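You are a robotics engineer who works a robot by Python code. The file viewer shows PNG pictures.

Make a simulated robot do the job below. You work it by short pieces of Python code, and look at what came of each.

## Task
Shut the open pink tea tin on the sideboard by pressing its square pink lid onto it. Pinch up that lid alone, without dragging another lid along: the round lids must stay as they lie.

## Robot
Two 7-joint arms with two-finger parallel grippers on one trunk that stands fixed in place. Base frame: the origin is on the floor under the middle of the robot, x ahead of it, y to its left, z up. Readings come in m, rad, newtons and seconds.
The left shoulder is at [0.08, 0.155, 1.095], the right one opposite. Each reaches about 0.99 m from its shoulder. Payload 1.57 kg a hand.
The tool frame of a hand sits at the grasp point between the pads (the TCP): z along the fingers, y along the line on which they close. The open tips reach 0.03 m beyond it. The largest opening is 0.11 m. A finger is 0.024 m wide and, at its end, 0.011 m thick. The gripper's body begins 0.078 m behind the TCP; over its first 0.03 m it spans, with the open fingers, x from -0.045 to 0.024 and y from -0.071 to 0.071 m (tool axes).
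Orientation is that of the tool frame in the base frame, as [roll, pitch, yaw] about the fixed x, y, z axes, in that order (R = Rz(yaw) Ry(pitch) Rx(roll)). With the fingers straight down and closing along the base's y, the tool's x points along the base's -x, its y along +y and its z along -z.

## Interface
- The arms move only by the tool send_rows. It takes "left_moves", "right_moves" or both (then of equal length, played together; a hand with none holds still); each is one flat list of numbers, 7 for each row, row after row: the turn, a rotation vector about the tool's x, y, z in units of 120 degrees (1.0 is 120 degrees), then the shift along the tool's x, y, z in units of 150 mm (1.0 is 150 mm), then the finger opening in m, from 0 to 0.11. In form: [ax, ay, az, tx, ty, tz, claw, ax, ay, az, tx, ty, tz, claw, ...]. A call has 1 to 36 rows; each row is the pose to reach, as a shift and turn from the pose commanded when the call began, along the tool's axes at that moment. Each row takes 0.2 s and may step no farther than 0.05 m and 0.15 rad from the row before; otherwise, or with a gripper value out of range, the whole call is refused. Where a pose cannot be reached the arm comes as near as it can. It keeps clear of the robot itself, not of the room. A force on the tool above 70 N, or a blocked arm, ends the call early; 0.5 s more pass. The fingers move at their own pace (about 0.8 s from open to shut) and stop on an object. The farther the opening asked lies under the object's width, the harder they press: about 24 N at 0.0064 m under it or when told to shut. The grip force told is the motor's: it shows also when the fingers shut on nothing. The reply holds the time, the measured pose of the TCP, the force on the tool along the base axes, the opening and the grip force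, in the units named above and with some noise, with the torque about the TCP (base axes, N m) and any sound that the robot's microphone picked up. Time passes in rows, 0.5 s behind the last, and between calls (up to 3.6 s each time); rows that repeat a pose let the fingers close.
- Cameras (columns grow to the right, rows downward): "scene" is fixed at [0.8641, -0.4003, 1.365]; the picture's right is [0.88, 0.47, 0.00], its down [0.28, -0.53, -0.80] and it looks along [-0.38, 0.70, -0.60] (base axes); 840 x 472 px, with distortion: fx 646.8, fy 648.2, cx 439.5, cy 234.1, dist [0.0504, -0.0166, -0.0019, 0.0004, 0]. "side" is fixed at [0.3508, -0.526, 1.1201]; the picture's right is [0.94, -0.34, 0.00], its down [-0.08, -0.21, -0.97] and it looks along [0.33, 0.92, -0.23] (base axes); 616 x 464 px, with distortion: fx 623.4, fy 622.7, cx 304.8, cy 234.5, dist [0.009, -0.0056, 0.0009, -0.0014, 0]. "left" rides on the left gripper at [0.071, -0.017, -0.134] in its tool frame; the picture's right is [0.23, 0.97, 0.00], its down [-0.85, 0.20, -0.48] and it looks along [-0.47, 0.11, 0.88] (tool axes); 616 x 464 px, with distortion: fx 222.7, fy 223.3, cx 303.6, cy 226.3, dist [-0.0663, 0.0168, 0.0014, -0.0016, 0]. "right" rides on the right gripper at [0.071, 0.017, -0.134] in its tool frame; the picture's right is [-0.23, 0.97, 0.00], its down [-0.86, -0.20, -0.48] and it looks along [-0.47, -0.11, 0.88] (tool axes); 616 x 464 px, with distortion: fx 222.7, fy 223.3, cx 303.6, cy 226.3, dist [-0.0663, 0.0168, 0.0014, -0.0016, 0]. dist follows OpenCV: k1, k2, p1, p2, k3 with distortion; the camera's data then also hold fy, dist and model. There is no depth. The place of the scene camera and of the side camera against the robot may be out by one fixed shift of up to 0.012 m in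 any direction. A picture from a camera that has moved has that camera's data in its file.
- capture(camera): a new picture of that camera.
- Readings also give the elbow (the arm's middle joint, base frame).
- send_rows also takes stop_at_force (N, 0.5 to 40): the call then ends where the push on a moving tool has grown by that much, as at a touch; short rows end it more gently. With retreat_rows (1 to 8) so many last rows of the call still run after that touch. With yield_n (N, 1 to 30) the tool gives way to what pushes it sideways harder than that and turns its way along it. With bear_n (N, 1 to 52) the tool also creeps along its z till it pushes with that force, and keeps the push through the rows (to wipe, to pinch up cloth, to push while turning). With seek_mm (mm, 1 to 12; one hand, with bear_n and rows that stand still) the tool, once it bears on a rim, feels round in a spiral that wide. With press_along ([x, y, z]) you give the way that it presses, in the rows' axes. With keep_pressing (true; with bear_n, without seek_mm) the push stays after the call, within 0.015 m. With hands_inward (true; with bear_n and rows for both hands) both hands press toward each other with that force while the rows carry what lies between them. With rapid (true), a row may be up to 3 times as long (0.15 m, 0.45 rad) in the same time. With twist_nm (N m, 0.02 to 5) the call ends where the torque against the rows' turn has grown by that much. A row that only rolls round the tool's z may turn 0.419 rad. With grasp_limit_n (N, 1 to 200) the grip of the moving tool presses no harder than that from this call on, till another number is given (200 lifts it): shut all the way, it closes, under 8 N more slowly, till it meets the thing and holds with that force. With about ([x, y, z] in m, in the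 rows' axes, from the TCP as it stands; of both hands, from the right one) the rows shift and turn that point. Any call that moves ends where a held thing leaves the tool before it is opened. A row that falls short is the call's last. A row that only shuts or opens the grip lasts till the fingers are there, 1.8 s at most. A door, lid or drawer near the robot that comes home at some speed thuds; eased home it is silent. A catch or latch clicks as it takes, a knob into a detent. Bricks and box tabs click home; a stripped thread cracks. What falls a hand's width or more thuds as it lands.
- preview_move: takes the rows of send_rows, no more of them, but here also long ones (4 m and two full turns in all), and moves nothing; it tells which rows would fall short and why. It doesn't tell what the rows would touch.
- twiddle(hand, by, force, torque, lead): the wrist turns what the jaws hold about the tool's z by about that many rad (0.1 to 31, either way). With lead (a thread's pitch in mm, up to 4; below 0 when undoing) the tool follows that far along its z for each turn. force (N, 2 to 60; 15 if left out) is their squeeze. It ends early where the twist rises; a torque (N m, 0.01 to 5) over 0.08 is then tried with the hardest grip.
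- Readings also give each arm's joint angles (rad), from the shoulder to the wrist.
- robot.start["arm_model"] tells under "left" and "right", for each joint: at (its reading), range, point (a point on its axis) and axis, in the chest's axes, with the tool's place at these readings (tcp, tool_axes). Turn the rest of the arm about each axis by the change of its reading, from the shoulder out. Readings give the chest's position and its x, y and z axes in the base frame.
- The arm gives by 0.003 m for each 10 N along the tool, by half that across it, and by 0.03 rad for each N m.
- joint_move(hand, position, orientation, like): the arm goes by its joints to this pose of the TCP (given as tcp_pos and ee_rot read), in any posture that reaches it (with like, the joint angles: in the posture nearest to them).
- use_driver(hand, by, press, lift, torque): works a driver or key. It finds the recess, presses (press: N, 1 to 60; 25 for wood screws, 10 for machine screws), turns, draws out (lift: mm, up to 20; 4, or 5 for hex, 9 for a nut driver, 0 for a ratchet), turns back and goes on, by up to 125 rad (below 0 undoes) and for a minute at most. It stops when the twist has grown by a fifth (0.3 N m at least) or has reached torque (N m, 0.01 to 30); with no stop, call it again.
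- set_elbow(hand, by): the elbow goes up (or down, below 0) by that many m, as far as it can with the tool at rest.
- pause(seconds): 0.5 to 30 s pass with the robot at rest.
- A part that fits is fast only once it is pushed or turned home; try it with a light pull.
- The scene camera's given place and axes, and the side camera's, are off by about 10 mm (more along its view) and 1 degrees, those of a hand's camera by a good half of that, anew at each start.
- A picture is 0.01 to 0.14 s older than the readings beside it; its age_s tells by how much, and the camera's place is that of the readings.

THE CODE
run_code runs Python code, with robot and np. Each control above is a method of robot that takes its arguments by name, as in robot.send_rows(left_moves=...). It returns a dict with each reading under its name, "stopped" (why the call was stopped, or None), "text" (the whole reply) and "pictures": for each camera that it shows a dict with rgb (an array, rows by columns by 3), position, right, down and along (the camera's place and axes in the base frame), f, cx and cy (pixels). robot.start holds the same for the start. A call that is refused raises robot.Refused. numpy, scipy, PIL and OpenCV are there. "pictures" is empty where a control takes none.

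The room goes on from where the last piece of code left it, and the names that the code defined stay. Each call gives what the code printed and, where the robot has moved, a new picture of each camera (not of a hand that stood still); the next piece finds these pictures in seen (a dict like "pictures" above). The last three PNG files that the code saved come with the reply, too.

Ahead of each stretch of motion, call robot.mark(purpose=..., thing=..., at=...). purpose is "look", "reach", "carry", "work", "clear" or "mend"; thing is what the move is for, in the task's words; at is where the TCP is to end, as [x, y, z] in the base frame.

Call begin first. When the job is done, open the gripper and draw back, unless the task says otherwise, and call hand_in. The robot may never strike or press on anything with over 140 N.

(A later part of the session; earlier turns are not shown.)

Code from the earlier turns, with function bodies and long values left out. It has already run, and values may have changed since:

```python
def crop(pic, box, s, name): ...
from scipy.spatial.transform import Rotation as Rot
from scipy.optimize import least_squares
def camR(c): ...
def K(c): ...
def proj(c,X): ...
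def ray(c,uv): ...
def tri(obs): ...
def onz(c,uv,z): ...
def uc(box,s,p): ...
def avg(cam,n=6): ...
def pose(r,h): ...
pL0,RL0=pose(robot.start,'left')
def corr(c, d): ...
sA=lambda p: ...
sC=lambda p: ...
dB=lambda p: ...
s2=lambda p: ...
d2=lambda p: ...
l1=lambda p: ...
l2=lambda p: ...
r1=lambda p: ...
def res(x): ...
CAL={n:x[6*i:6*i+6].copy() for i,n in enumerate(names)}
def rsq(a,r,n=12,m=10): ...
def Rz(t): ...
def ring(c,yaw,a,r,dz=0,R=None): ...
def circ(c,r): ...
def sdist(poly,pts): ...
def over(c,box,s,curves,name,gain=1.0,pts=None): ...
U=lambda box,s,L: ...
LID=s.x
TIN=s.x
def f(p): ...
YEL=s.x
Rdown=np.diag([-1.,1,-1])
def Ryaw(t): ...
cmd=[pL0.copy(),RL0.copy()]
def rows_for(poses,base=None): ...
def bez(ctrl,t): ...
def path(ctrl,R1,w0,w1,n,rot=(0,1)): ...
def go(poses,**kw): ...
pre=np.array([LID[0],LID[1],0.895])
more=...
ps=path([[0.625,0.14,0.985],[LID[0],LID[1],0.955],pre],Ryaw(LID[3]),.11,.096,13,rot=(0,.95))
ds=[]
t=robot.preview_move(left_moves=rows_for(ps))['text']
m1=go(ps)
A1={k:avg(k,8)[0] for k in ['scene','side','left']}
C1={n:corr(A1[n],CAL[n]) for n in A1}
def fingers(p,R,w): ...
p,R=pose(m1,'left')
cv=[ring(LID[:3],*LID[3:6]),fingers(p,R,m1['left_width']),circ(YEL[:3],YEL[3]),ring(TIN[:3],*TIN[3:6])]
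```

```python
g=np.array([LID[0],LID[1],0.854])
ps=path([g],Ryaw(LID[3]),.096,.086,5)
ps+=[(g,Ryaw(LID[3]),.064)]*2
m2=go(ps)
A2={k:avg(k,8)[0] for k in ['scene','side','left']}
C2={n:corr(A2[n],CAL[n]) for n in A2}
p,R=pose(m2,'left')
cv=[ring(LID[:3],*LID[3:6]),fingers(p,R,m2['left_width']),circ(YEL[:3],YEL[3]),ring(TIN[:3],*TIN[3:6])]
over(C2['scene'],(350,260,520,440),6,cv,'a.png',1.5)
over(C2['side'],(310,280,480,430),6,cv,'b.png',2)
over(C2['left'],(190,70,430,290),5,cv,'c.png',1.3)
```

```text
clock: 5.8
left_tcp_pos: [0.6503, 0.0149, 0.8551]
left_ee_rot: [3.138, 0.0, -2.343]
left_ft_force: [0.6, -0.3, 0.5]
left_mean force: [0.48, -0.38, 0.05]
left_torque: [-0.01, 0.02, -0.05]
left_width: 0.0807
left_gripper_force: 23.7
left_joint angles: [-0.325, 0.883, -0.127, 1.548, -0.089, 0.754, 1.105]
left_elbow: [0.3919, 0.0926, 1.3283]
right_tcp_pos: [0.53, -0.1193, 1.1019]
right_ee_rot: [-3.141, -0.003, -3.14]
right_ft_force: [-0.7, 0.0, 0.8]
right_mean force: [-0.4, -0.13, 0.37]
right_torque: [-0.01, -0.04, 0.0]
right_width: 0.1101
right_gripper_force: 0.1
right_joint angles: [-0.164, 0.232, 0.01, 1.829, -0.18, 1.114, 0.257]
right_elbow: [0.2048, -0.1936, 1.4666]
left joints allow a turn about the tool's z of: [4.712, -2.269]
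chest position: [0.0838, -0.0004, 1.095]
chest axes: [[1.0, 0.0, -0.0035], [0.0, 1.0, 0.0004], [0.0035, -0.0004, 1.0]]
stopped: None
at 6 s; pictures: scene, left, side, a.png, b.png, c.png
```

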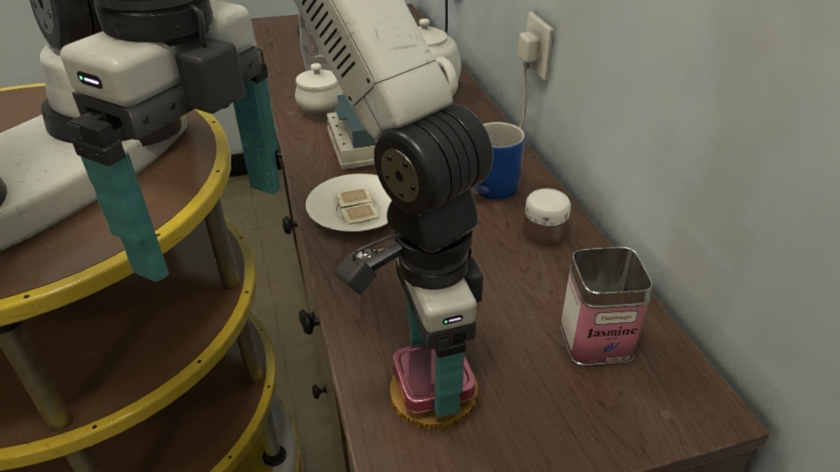

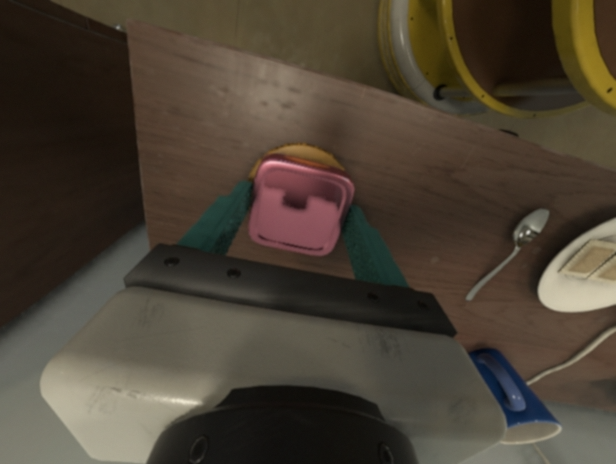

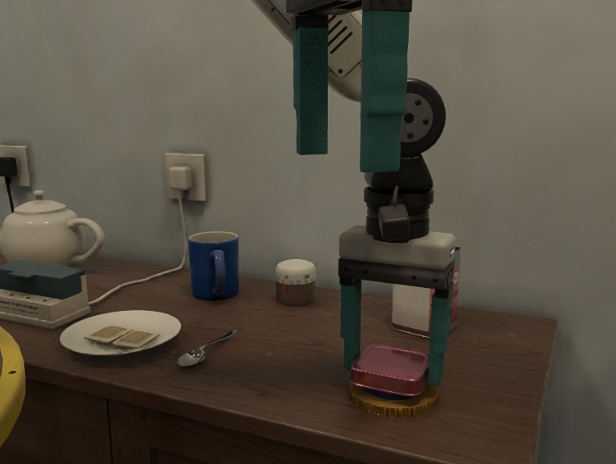

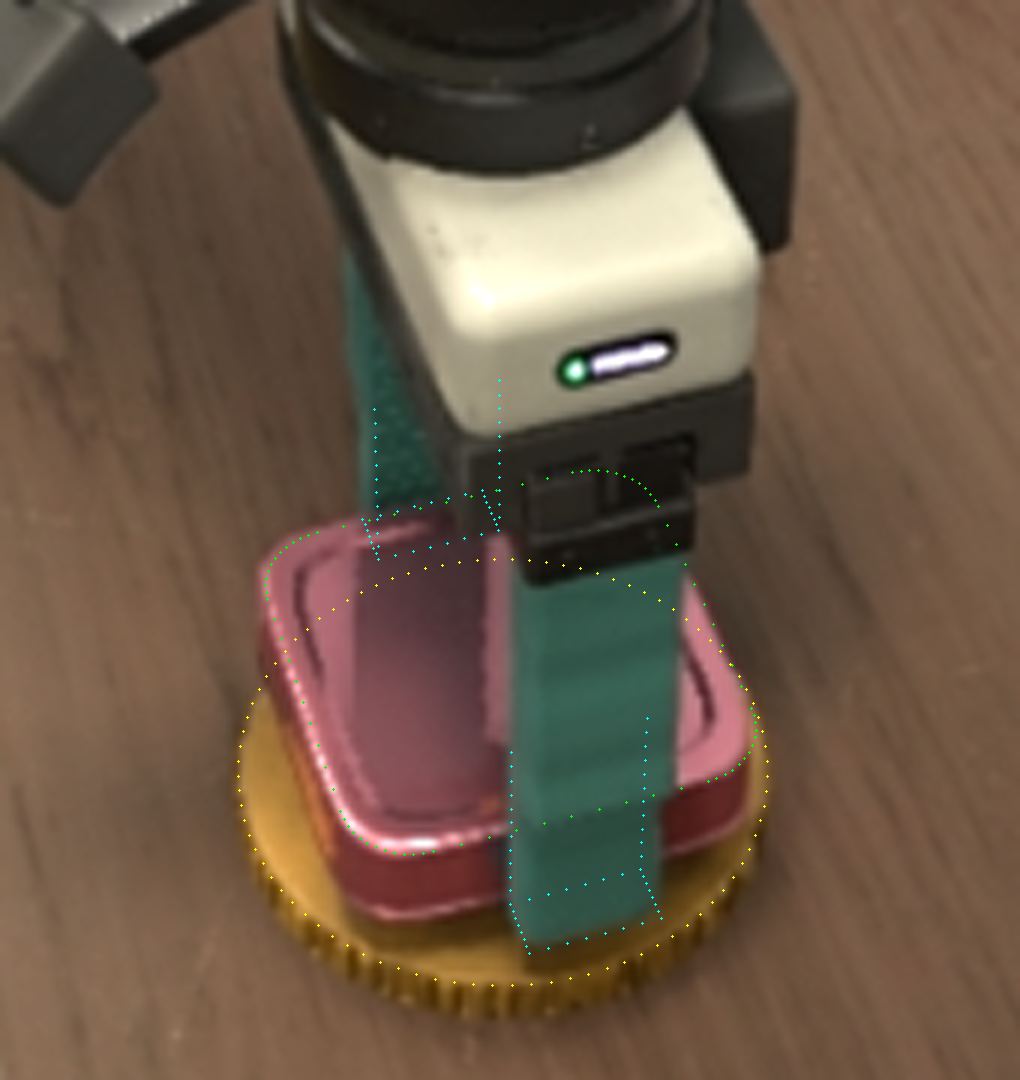

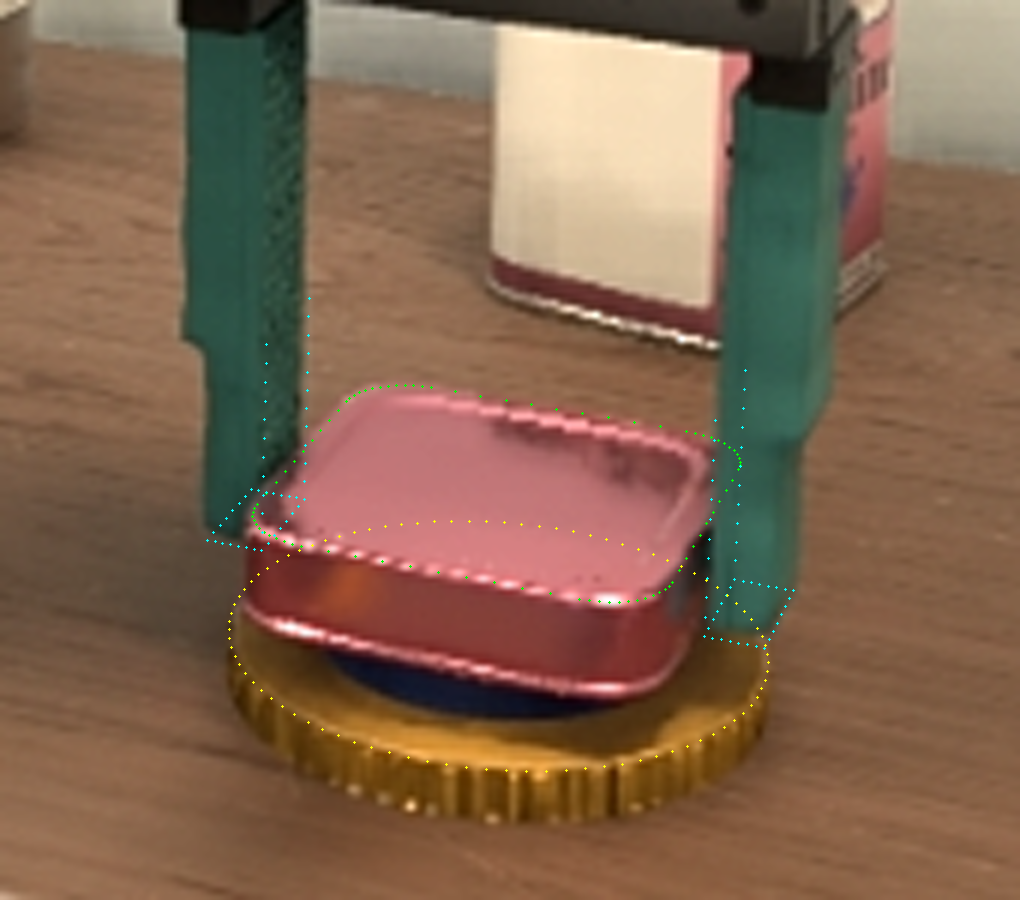

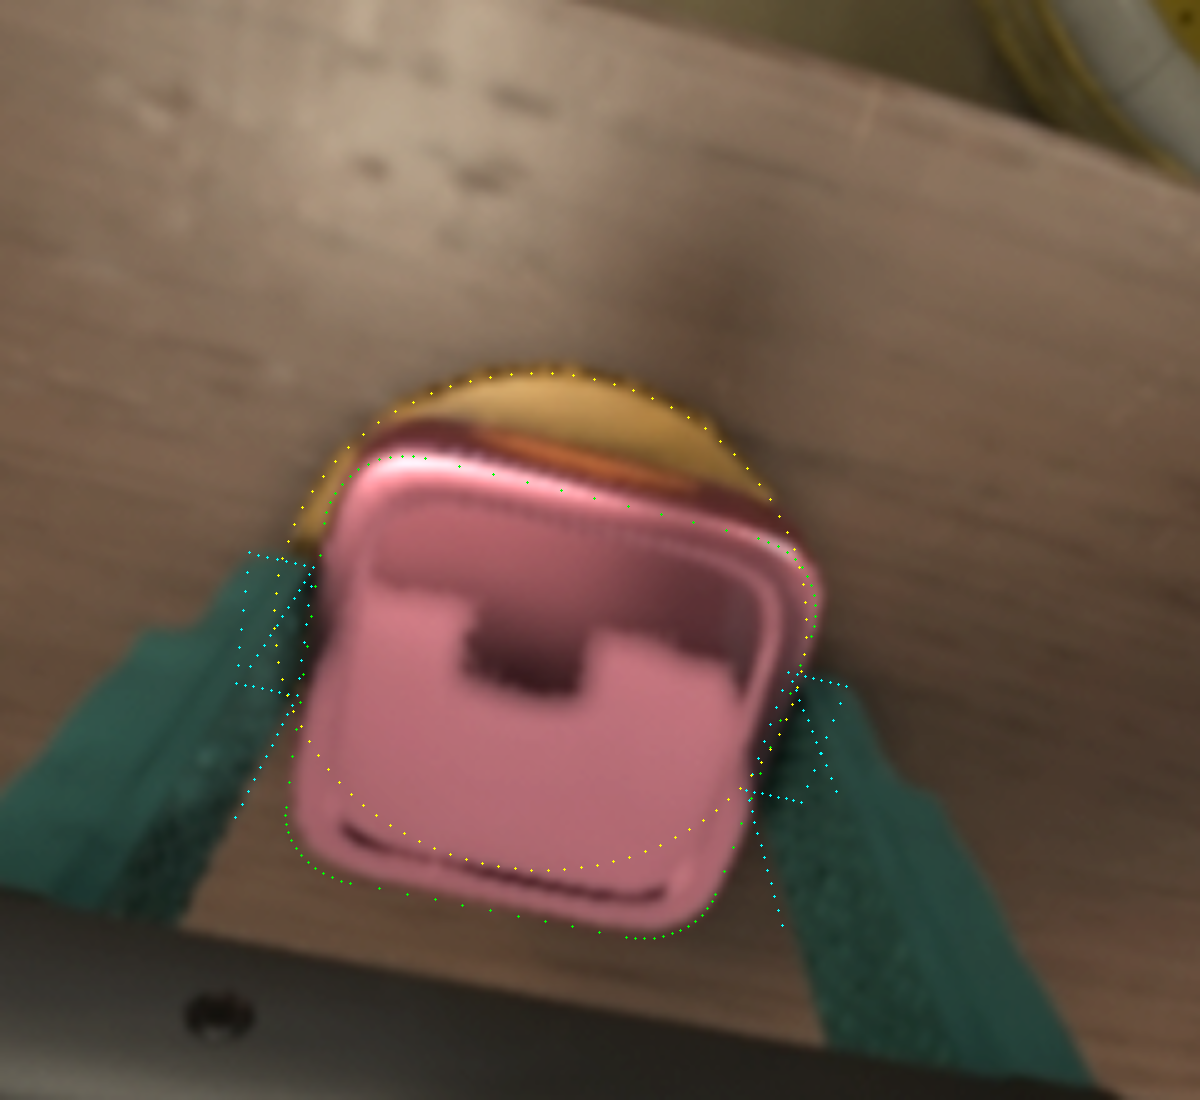

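```python
robot.mark(purpose='carry',thing='square pink lid',at=[float(TIN[0]),float(TIN[1]),0.946])
ps=path([g+[0,0,.045]],Ryaw(LID[3]),.064,.064,6)
m3=go(ps)
A3={k:avg(k,8)[0] for k in ['scene','side','left']}
C3={n:corr(A3[n],CAL[n]) for n in A3}
p,R=pose(m3,'left')
cv=[ring(LID[:3]+[0,0,.045],*LID[3:6]),circ([.6491,.015,YEL[2]],.0304),circ(YEL[:3],YEL[3]),ring(TIN[:3],*TIN[3:6])]
over(C3['scene'],(350,260,520,440),6,cv,'a.png',1.5)
over(C3['side'],(310,280,480,430),6,cv,'b.png',2)
over(C3['left'],(190,70,430,290),5,cv,'c.png',1.3)
```

```text
clock: 7.3
left_tcp_pos: [0.6524, 0.0152, 0.9012]
left_ee_rot: [3.138, 0.0, -2.343]
left_ft_force: [0.5, 0.4, -0.4]
left_torque: [0.03, -0.01, -0.06]
left_width: 0.0807
left_gripper_force: 24.2
left_joint angles: [-0.339, 0.813, -0.129, 1.534, -0.086, 0.84, 1.103]
left_elbow: [0.3747, 0.0969, 1.3507]
right_tcp_pos: [0.53, -0.1192, 1.1019]
right_ee_rot: [-3.141, -0.003, -3.14]
right_ft_force: [0.0, 0.4, 0.6]
right_torque: [0.02, 0.01, 0.01]
right_width: 0.1101
right_gripper_force: 0.1
right_joint angles: [-0.164, 0.232, 0.01, 1.829, -0.18, 1.114, 0.257]
right_elbow: [0.2062, -0.1922, 1.4635]
left joints allow a turn about the tool's z of: [4.712, -2.443]
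chest position: [0.0837, -0.0004, 1.095]
chest axes: [[1.0, 0.0, -0.0034], [0.0, 1.0, 0.0003], [0.0034, -0.0003, 1.0]]
stopped: None
at 7 s; pictures: scene, left, side, a.png, b.png, c.png
```

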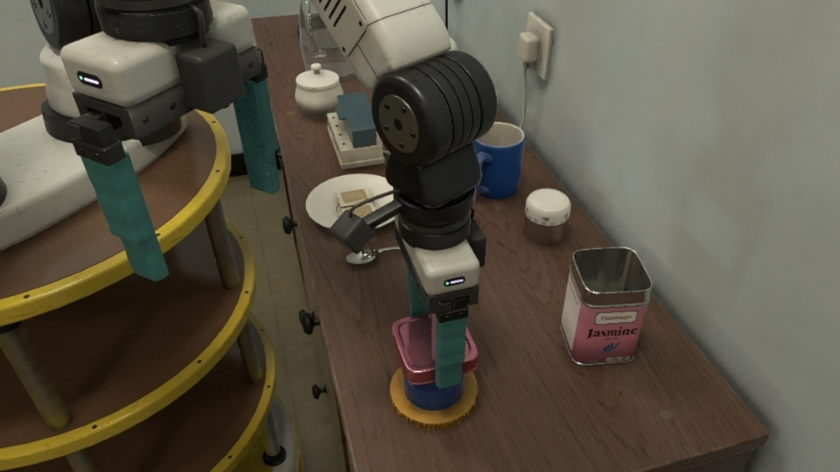

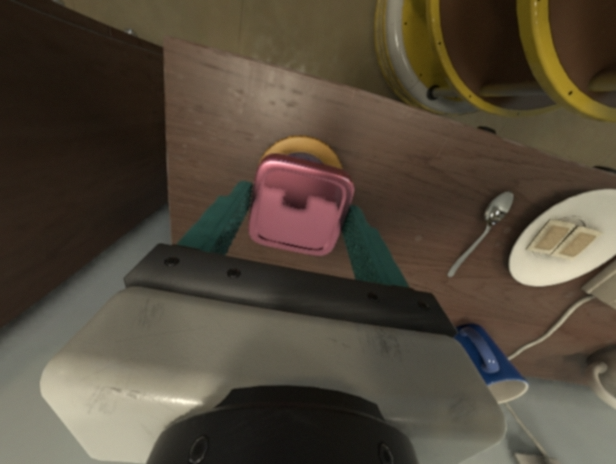

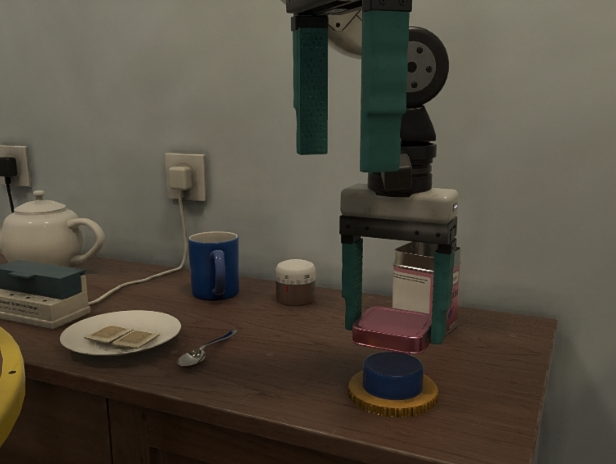

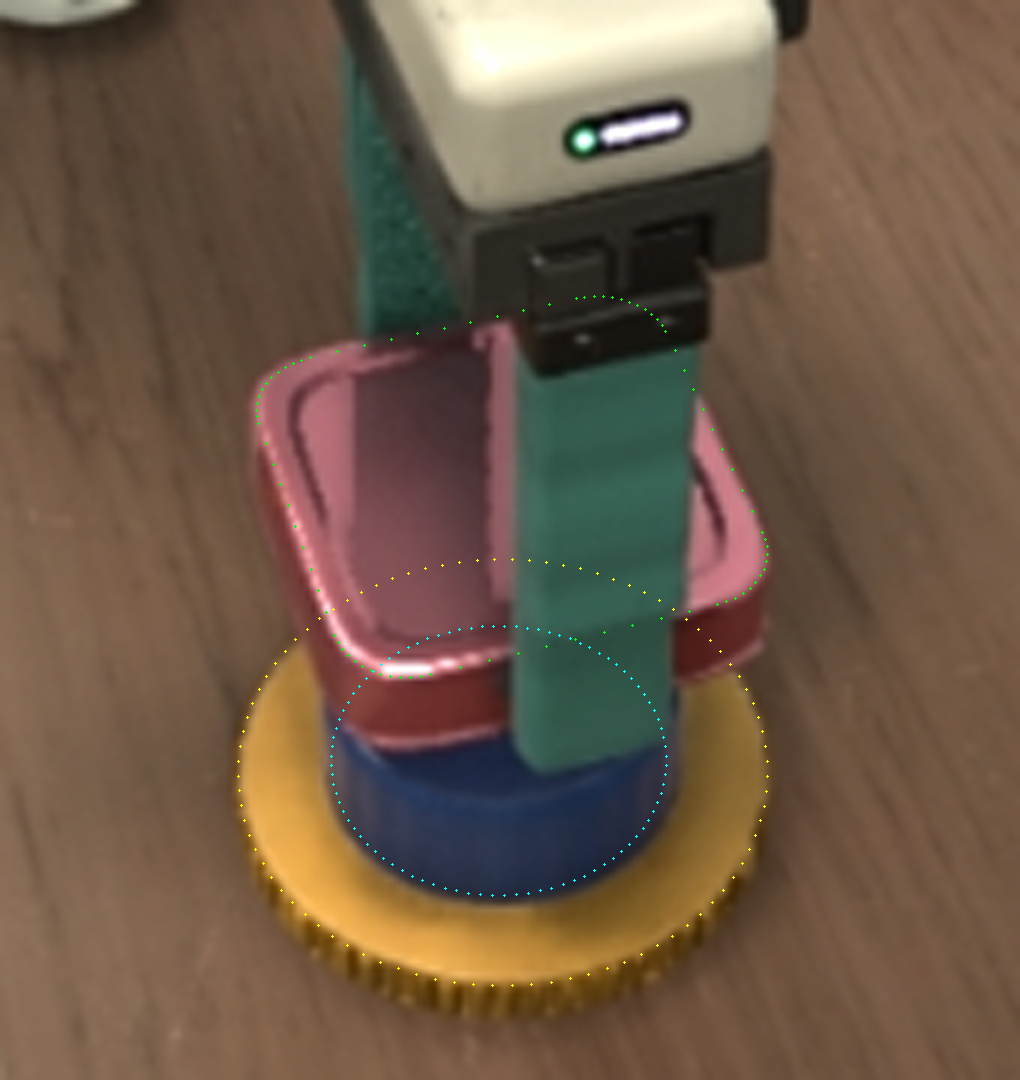

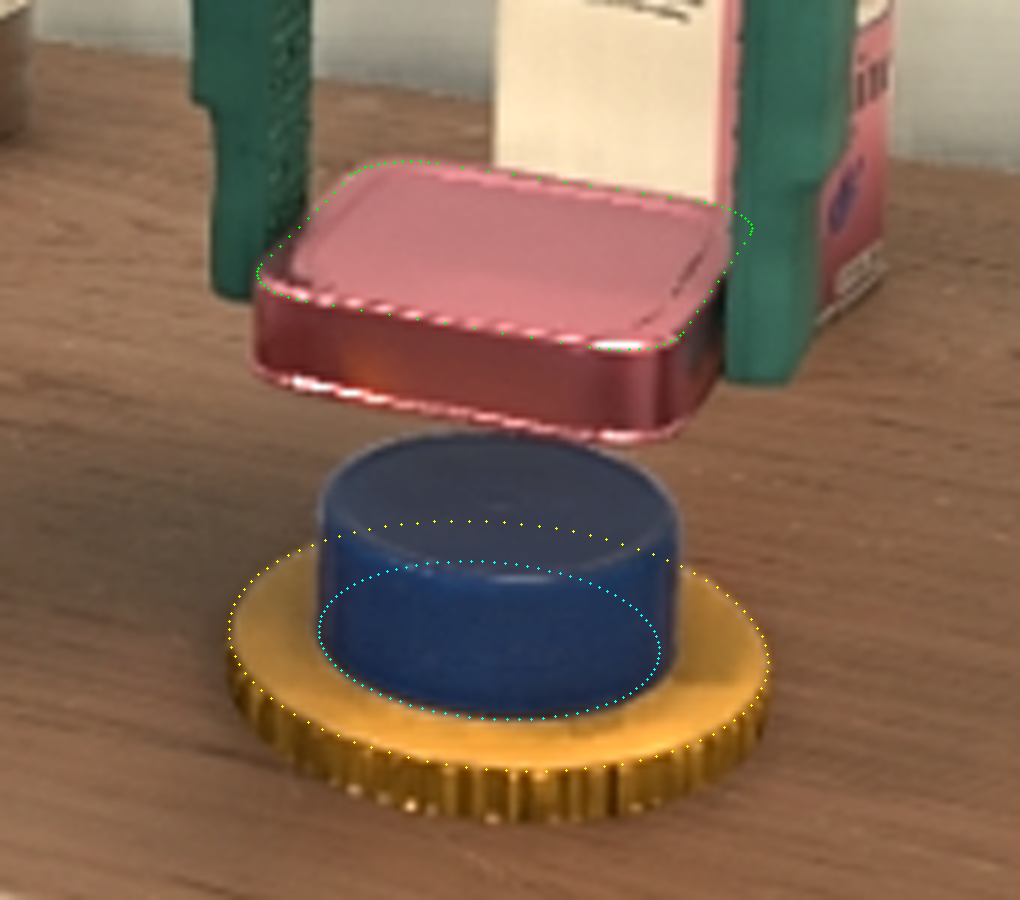

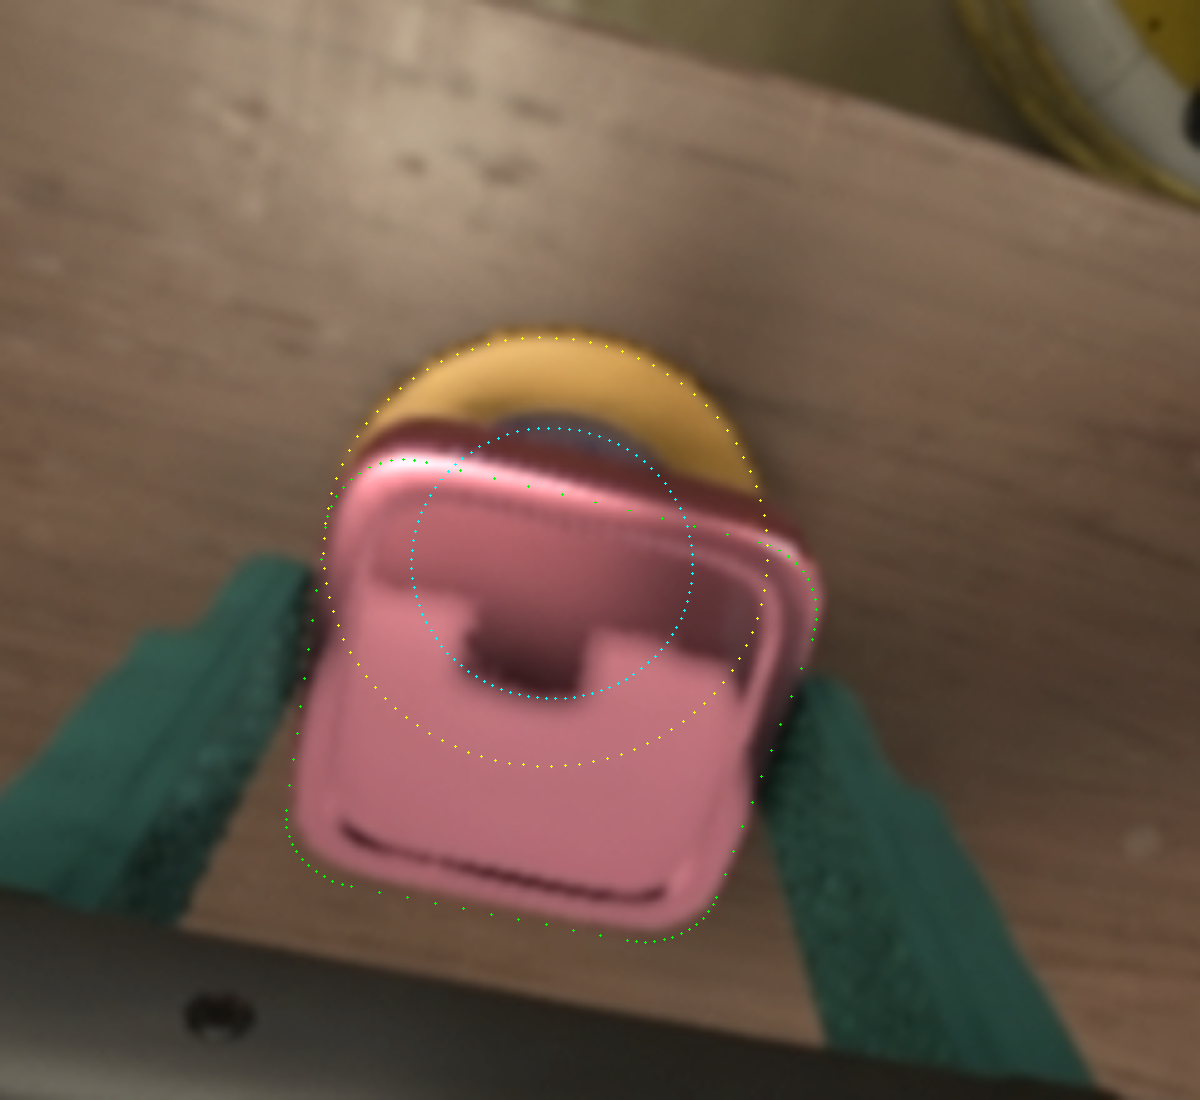

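```python
hov=np.array([TIN[0],TIN[1],0.958])
ps=path([[.675,.043,.985],[.778,.165,1.015],hov],Ryaw(TIN[3]-.01),.064,.064,11,rot=(0,.9))
print([(round(float(np.linalg.norm(p[:2]-TIN[:2])),3),round(float(p[2]-.945),3)) for p,_,_ in ps])
m4=go(ps)
A4={k:avg(k,10)[0] for k in ['scene','side','left']}
C4={n:corr(A4[n],CAL[n]) for n in A4}
over(C4['scene'],(555,195,685,335),8,[],'a.png',1.6)
over(C4['side'],(370,195,490,305),9,[],'b.png',2)
over(C4['left'],(225,120,385,280),7,[],'c.png',1.3)
```

```text
[(0.204, -0.041), (0.196, -0.027), (0.18, -0.009), (0.157, 0.01), (0.128, 0.025), (0.095, 0.037), (0.063, 0.042), (0.033, 0.04), (0.011, 0.031), (0.002, 0.019), (0.0, 0.013)]
clock: 10.0
left_tcp_pos: [0.7838, 0.1699, 0.958]
left_ee_rot: [3.14, 0.002, -2.583]
left_ft_force: [-0.3, 0.2, 0.8]
left_torque: [-0.01, -0.01, 0.02]
left_width: 0.0807
left_gripper_force: 24.1
left_joint angles: [-0.03, 1.019, -0.072, 0.84, -0.105, 1.278, 0.583]
left_elbow: [0.4343, 0.1773, 1.2665]
right_tcp_pos: [0.5298, -0.1188, 1.1021]
right_ee_rot: [-3.139, -0.003, -3.14]
right_ft_force: [-0.4, 0.2, -0.2]
right_torque: [0.01, 0.03, -0.01]
right_width: 0.1101
right_gripper_force: 0.1
right_joint angles: [-0.166, 0.23, 0.01, 1.831, -0.18, 1.114, 0.257]
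right_elbow: [0.2072, -0.1917, 1.4645]
left joints allow a turn about the tool's z of: [3.84, -2.618]
chest position: [0.084, 0.0, 1.095]
chest axes: [[1.0, 0.0001, -0.0037], [-0.0001, 1.0, 0.0], [0.0037, 0.0, 1.0]]
stopped: None
at 10 s; pictures: scene, left, side, a.png, b.png, c.png
```

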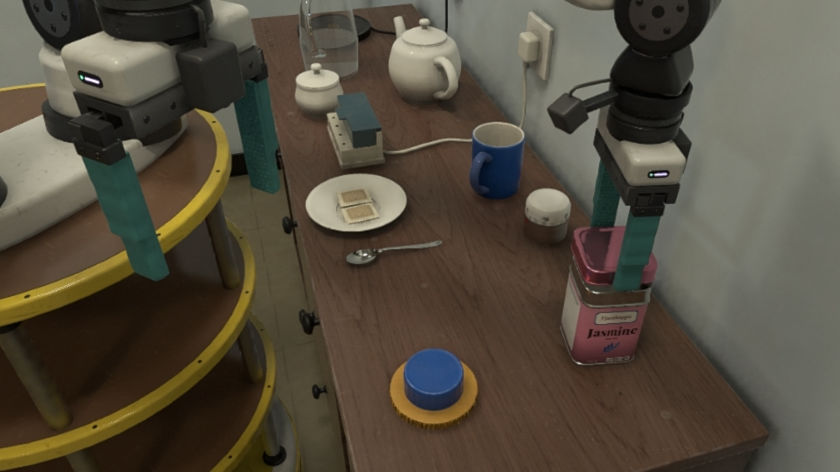

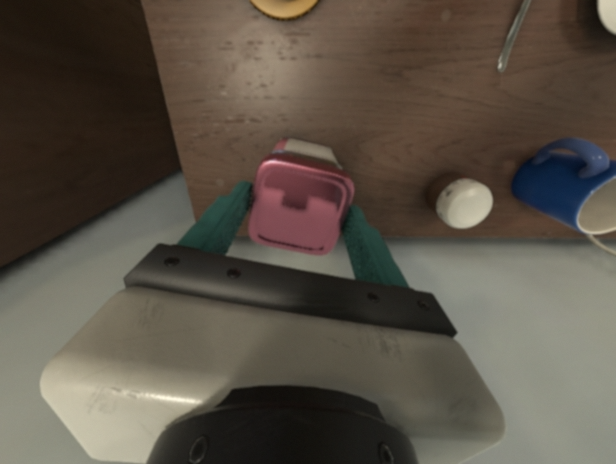

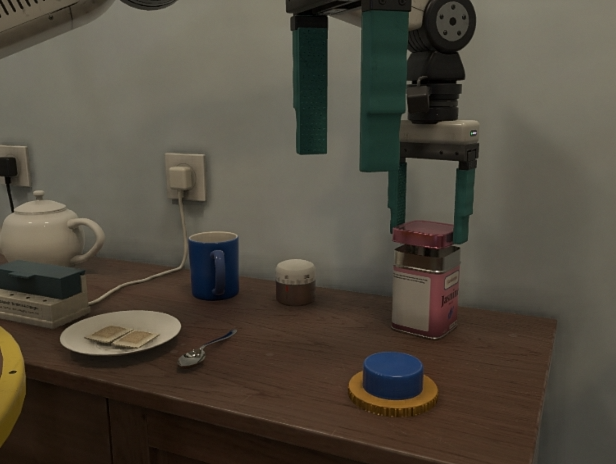

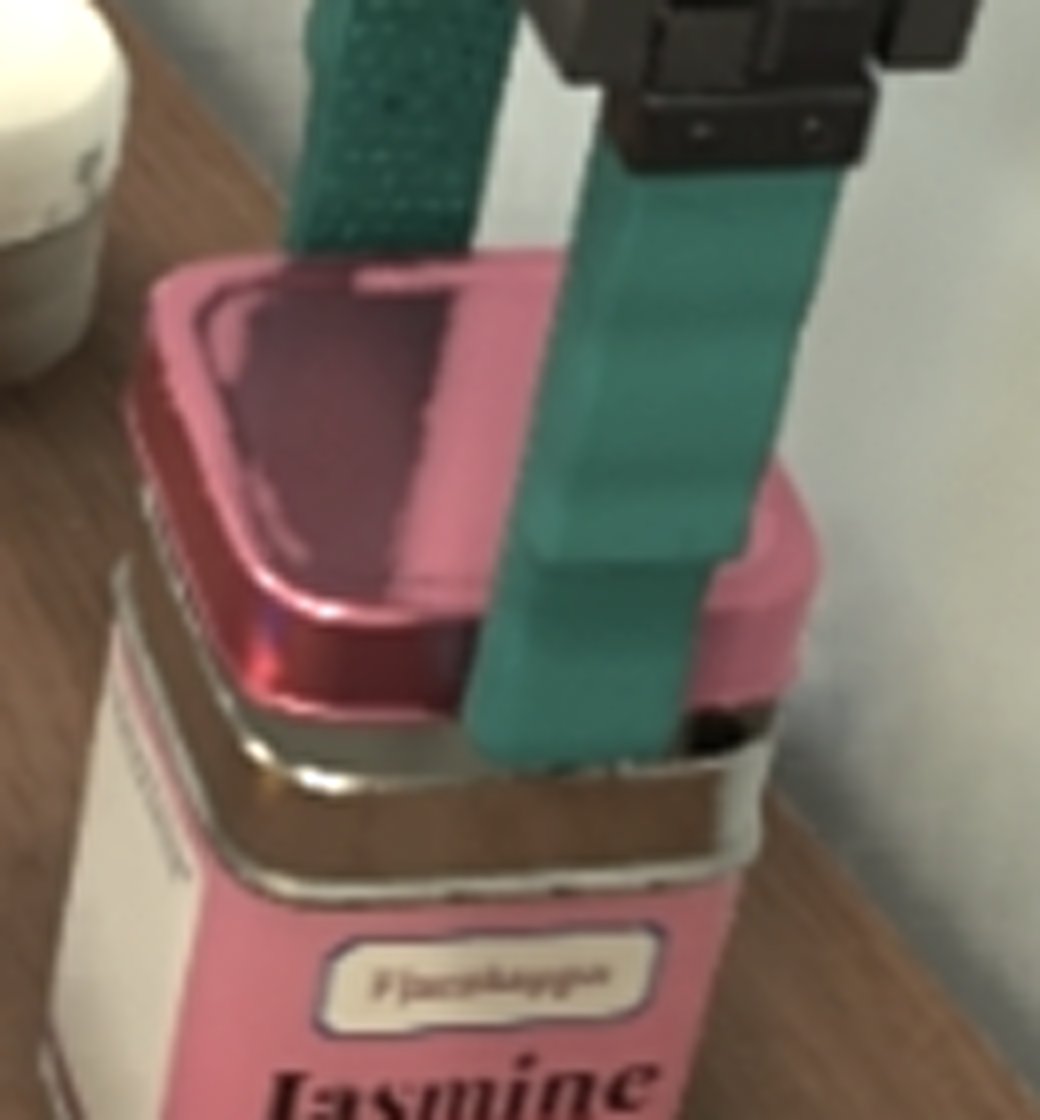

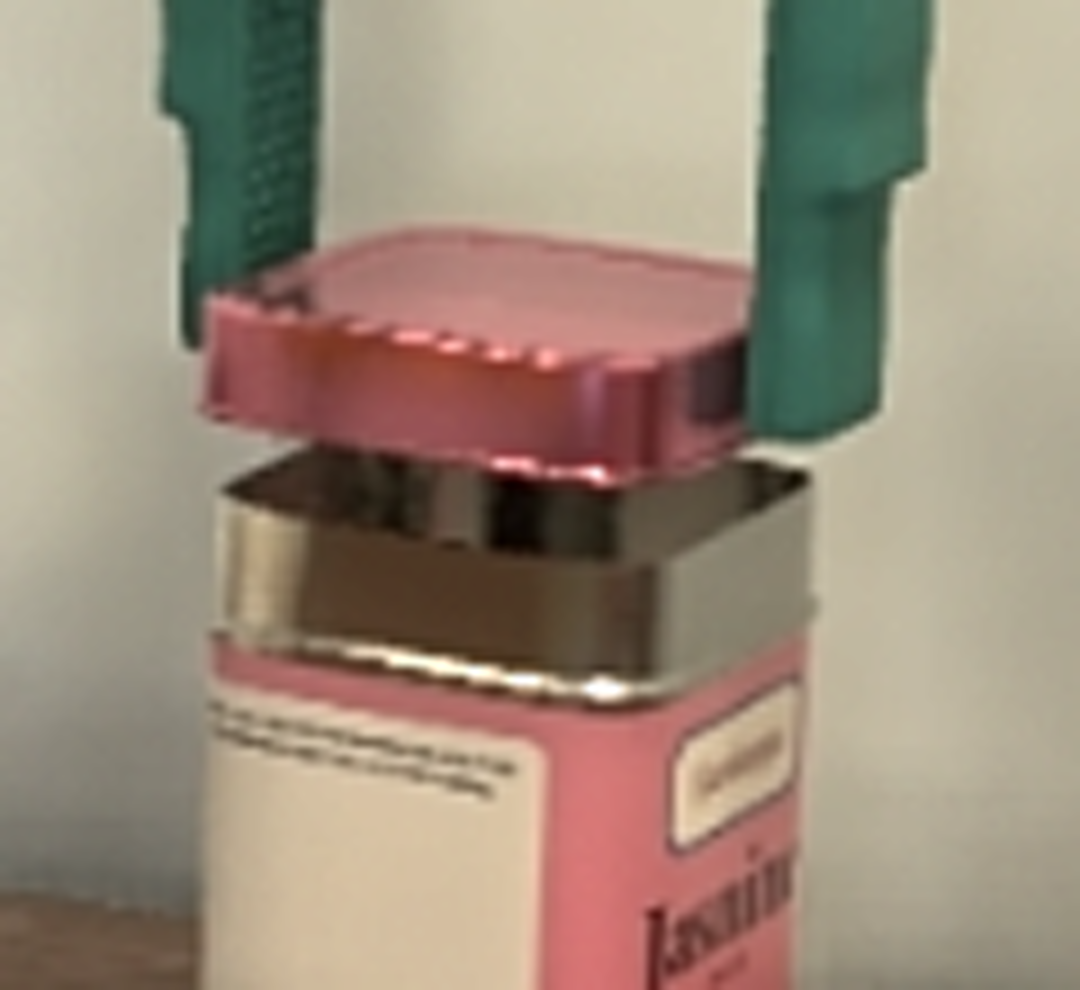

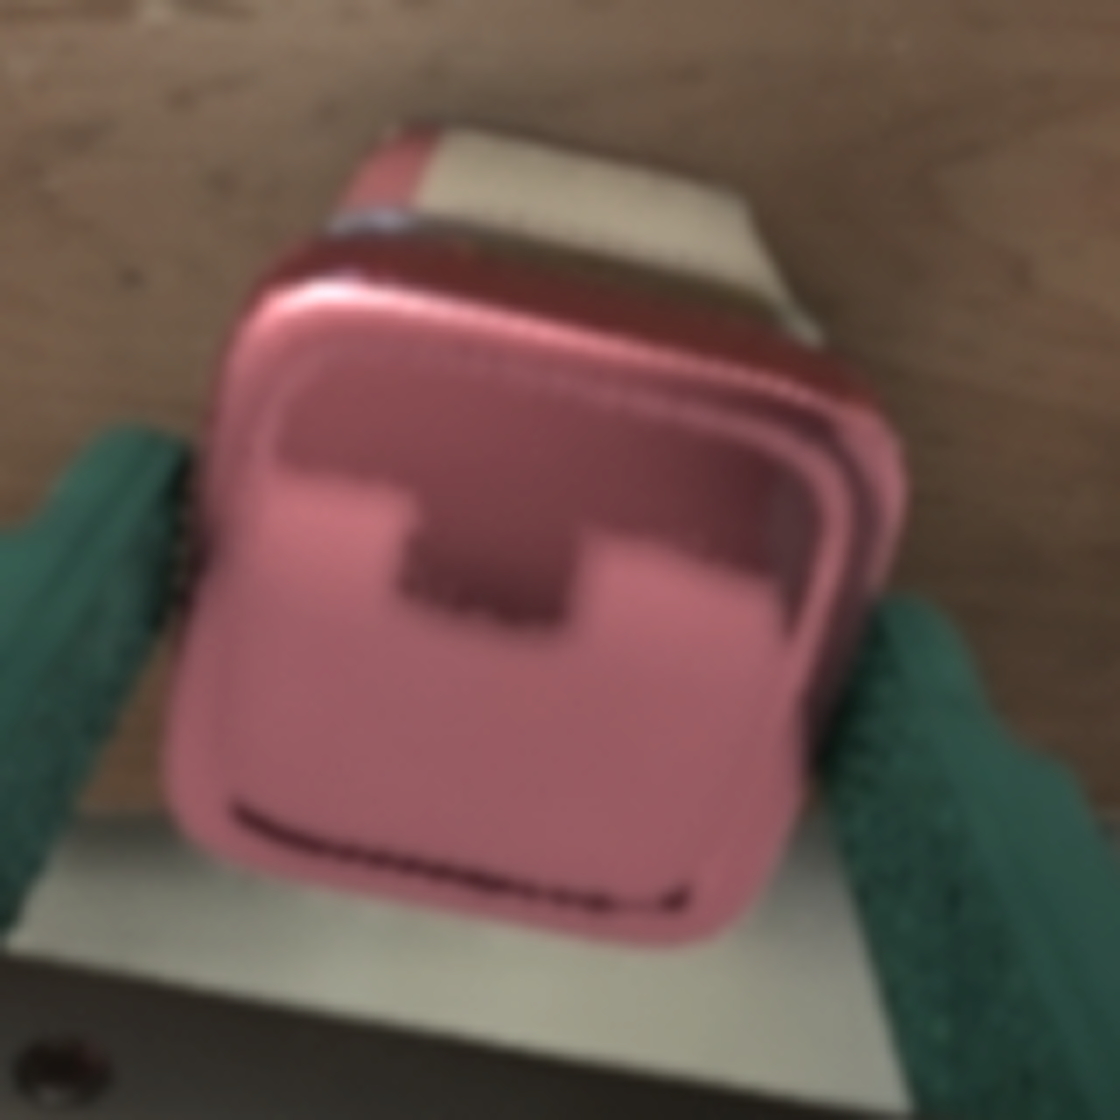

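```python
lt={'scene':U((555,195),8,[(150,305),(175,272),(240,257),(480,249),(550,246),(790,478),(820,545),(800,592),(740,607),(440,620),(330,616),(275,590),(222,500),(183,405)]),
'side':U((370,195),9,[(208,298),(330,247),(380,232),(440,227),(550,237),(650,253),(740,267),(720,345),(640,364),(545,360),(440,344),(320,324)])}
lb={'scene':U((555,195),8,[(126,410),(158,495),(198,600),(250,697),(320,720),(420,720),(720,708),(780,692),(800,660)]),
'side':U((370,195),9,[(200,412),(300,438),(400,455),(510,470),(600,482),(680,474),(740,447)])}
def f(p,tilt):
    R=Rz(p[3])@Rot.from_rotvec([p[7],p[8],0]).as_matrix(); o=[p[7]/tilt,p[8]/tilt]
    for n,u in lt.items(): o+=list(sdist(proj(C4[n],ring(p[:3],0,p[4],p[5],0,R)),u))
    for n,u in lb.items(): o+=list(sdist(proj(C4[n],ring(p[:3],0,p[4]+.0006,p[5]+.0006,-p[6],R)),u))
    return np.array(o)
for tilt in (1,1e-4):
    s=least_squares(f,[.784,.171,.943,.57,.037,.013,.017,0,0],args=(tilt,)); H=s.x; print(H,np.degrees(H[3]),s.fun.std())
print('tin',TIN,np.degrees(TIN[3]))
cv=[ring(H[:3],*H[3:6]),ring(H[:3],H[3],H[4]+.0006,H[5]+.0006,-H[6]),ring(TIN[:3],*TIN[3:6]),ring(TIN[:3],TIN[3],TIN[4]+TIN[8],TIN[5]+TIN[8],-TIN[6]),ring(TIN[:3],TIN[3],TIN[4]+TIN[8],TIN[5]+TIN[8],-TIN[7])]
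over(C4['scene'],(555,215,685,375),7,cv,'a.png',1.4)
over(C4['side'],(370,210,490,345),8,cv,'b.png',1.8)
over(C4['left'],(225,120,385,280),7,cv,'c.png',1.5)
```

```text
[0.7827 0.1717 0.9436 0.5584 0.0376 0.0137 0.0169 0.0031 0.0056] 31.99451435056787 0.14781580758174587
[0.7827 0.1716 0.9437 0.5538 0.0376 0.0136 0.0169 0.     0.    ] 31.727735948652963 0.17249408664580307
tin [0.7844 0.1721 0.914  0.5713 0.0358 0.0136 0.0187 0.11   0.0011] 32.734306816276444
at 10 s; pictures: a.png, b.png, c.png
```

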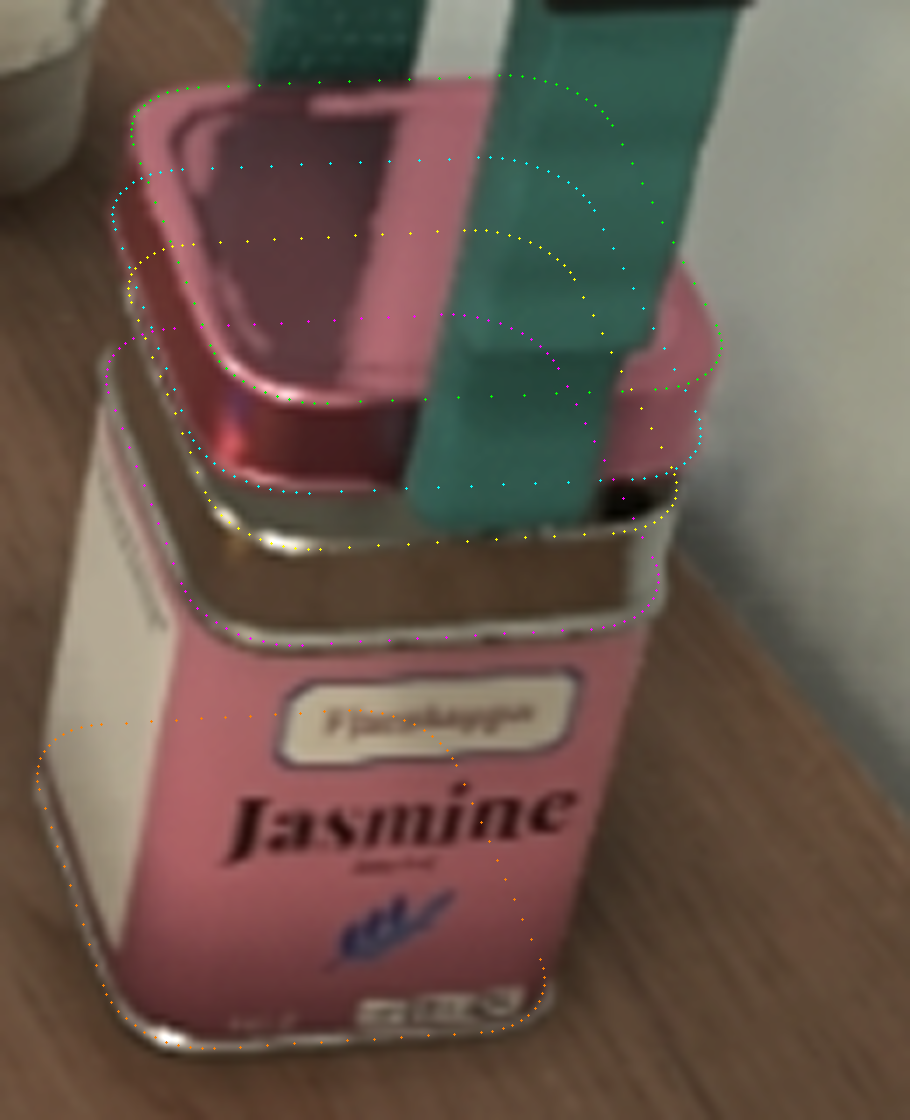

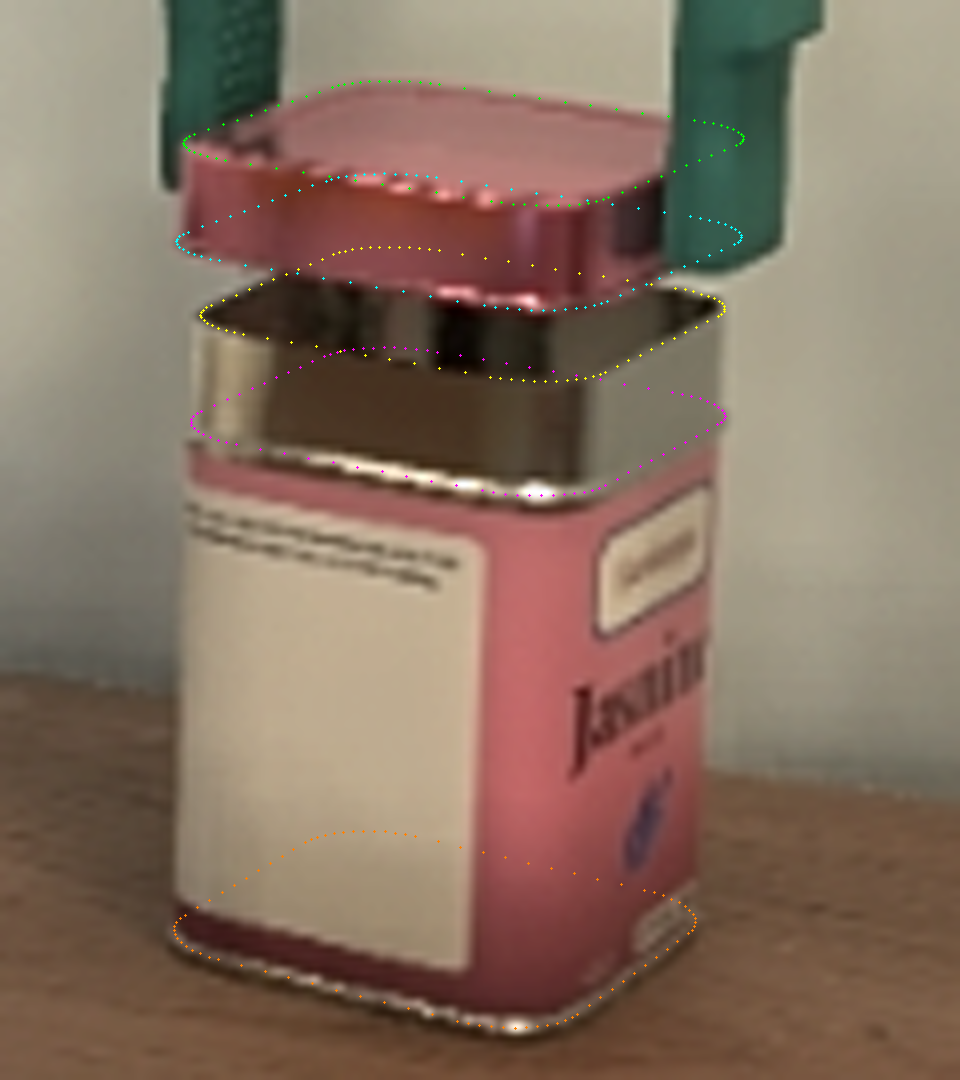

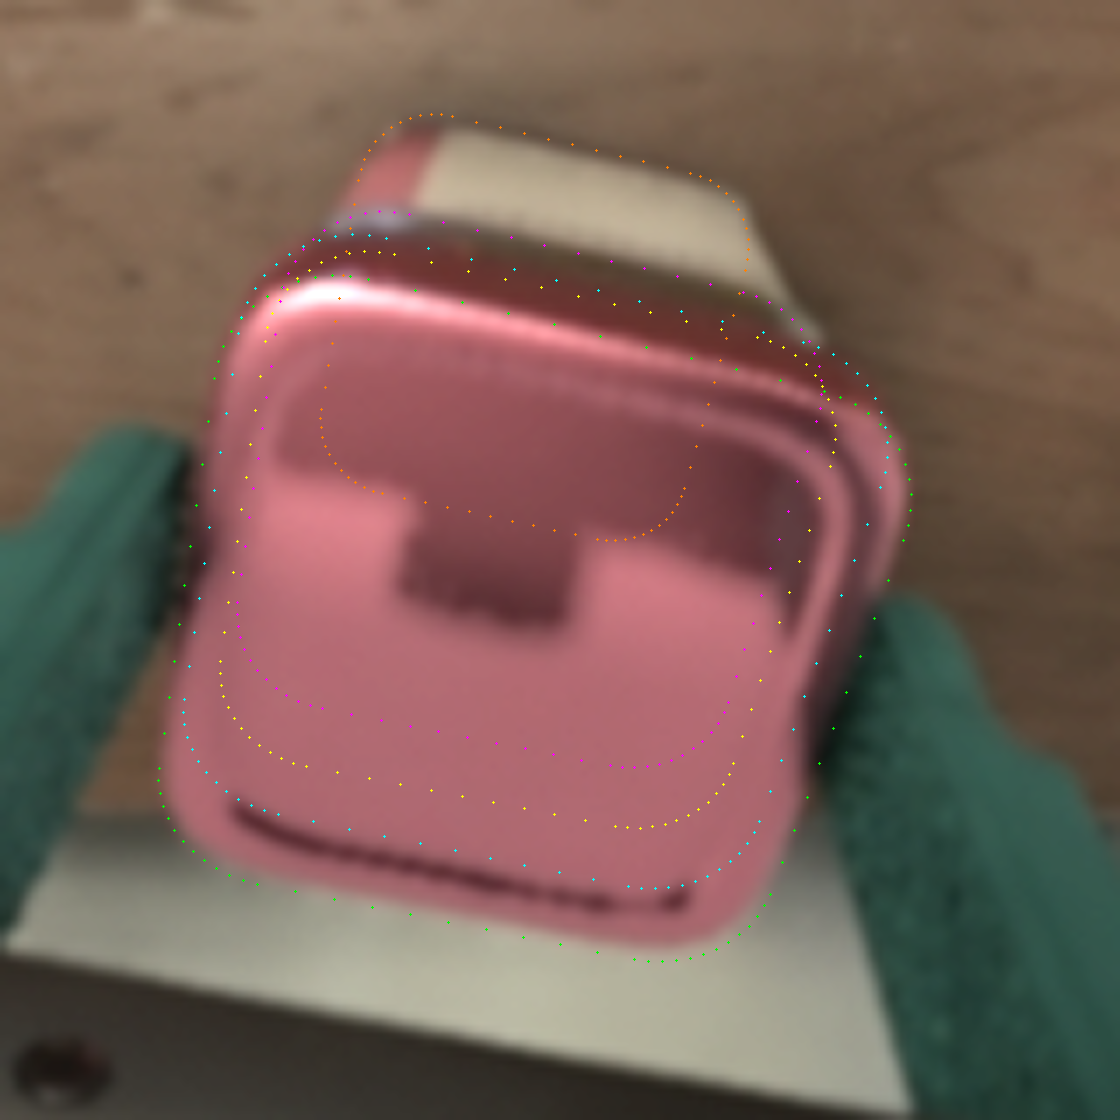

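```python
yawT=TIN[3]-.01+.014
q=hov+[.0016,.0005,-.0105]
m5=go(path([q],Ryaw(yawT),.064,.064,3))
A5={k:avg(k,10)[0] for k in ['scene','side','left']}
C5={n:corr(A5[n],CAL[n]) for n in A5}
c=np.array([TIN[0],TIN[1],H[2]-.0105])
cv=[ring(c,TIN[3],*H[4:6]),ring(c,TIN[3],H[4]+.0006,H[5]+.0006,-H[6]),ring(TIN[:3],TIN[3],TIN[4]+TIN[8],TIN[5]+TIN[8],-TIN[6])]
over(C5['scene'],(555,195,685,335),8,cv,'a.png',1.6)
over(C5['side'],(370,195,490,305),9,cv,'b.png',2)
```

```text
clock: 11.5
left_tcp_pos: [0.7842, 0.1715, 0.9482]
left_ee_rot: [3.141, -0.001, -2.569]
left_ft_force: [0.0, 0.2, -0.7]
left_torque: [0.01, 0.02, 0.01]
left_width: 0.0807
left_gripper_force: 23.8
left_joint angles: [-0.028, 1.037, -0.073, 0.834, -0.101, 1.269, 0.595]
left_elbow: [0.4351, 0.1749, 1.2605]
right_tcp_pos: [0.53, -0.1188, 1.102]
right_ee_rot: [-3.139, -0.003, -3.14]
right_ft_force: [-0.5, 1.0, 0.1]
right_torque: [0.01, 0.02, -0.01]
right_width: 0.1101
right_gripper_force: 0.0
right_joint angles: [-0.166, 0.23, 0.01, 1.831, -0.18, 1.114, 0.257]
right_elbow: [0.2072, -0.1917, 1.4645]
left joints allow a turn about the tool's z of: [3.84, -2.618]
chest position: [0.0841, 0.0, 1.095]
chest axes: [[1.0, 0.0, -0.0037], [0.0, 1.0, 0.0], [0.0037, 0.0, 1.0]]
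stopped: None
at 12 s; pictures: scene, left, side, a.png, b.png
```

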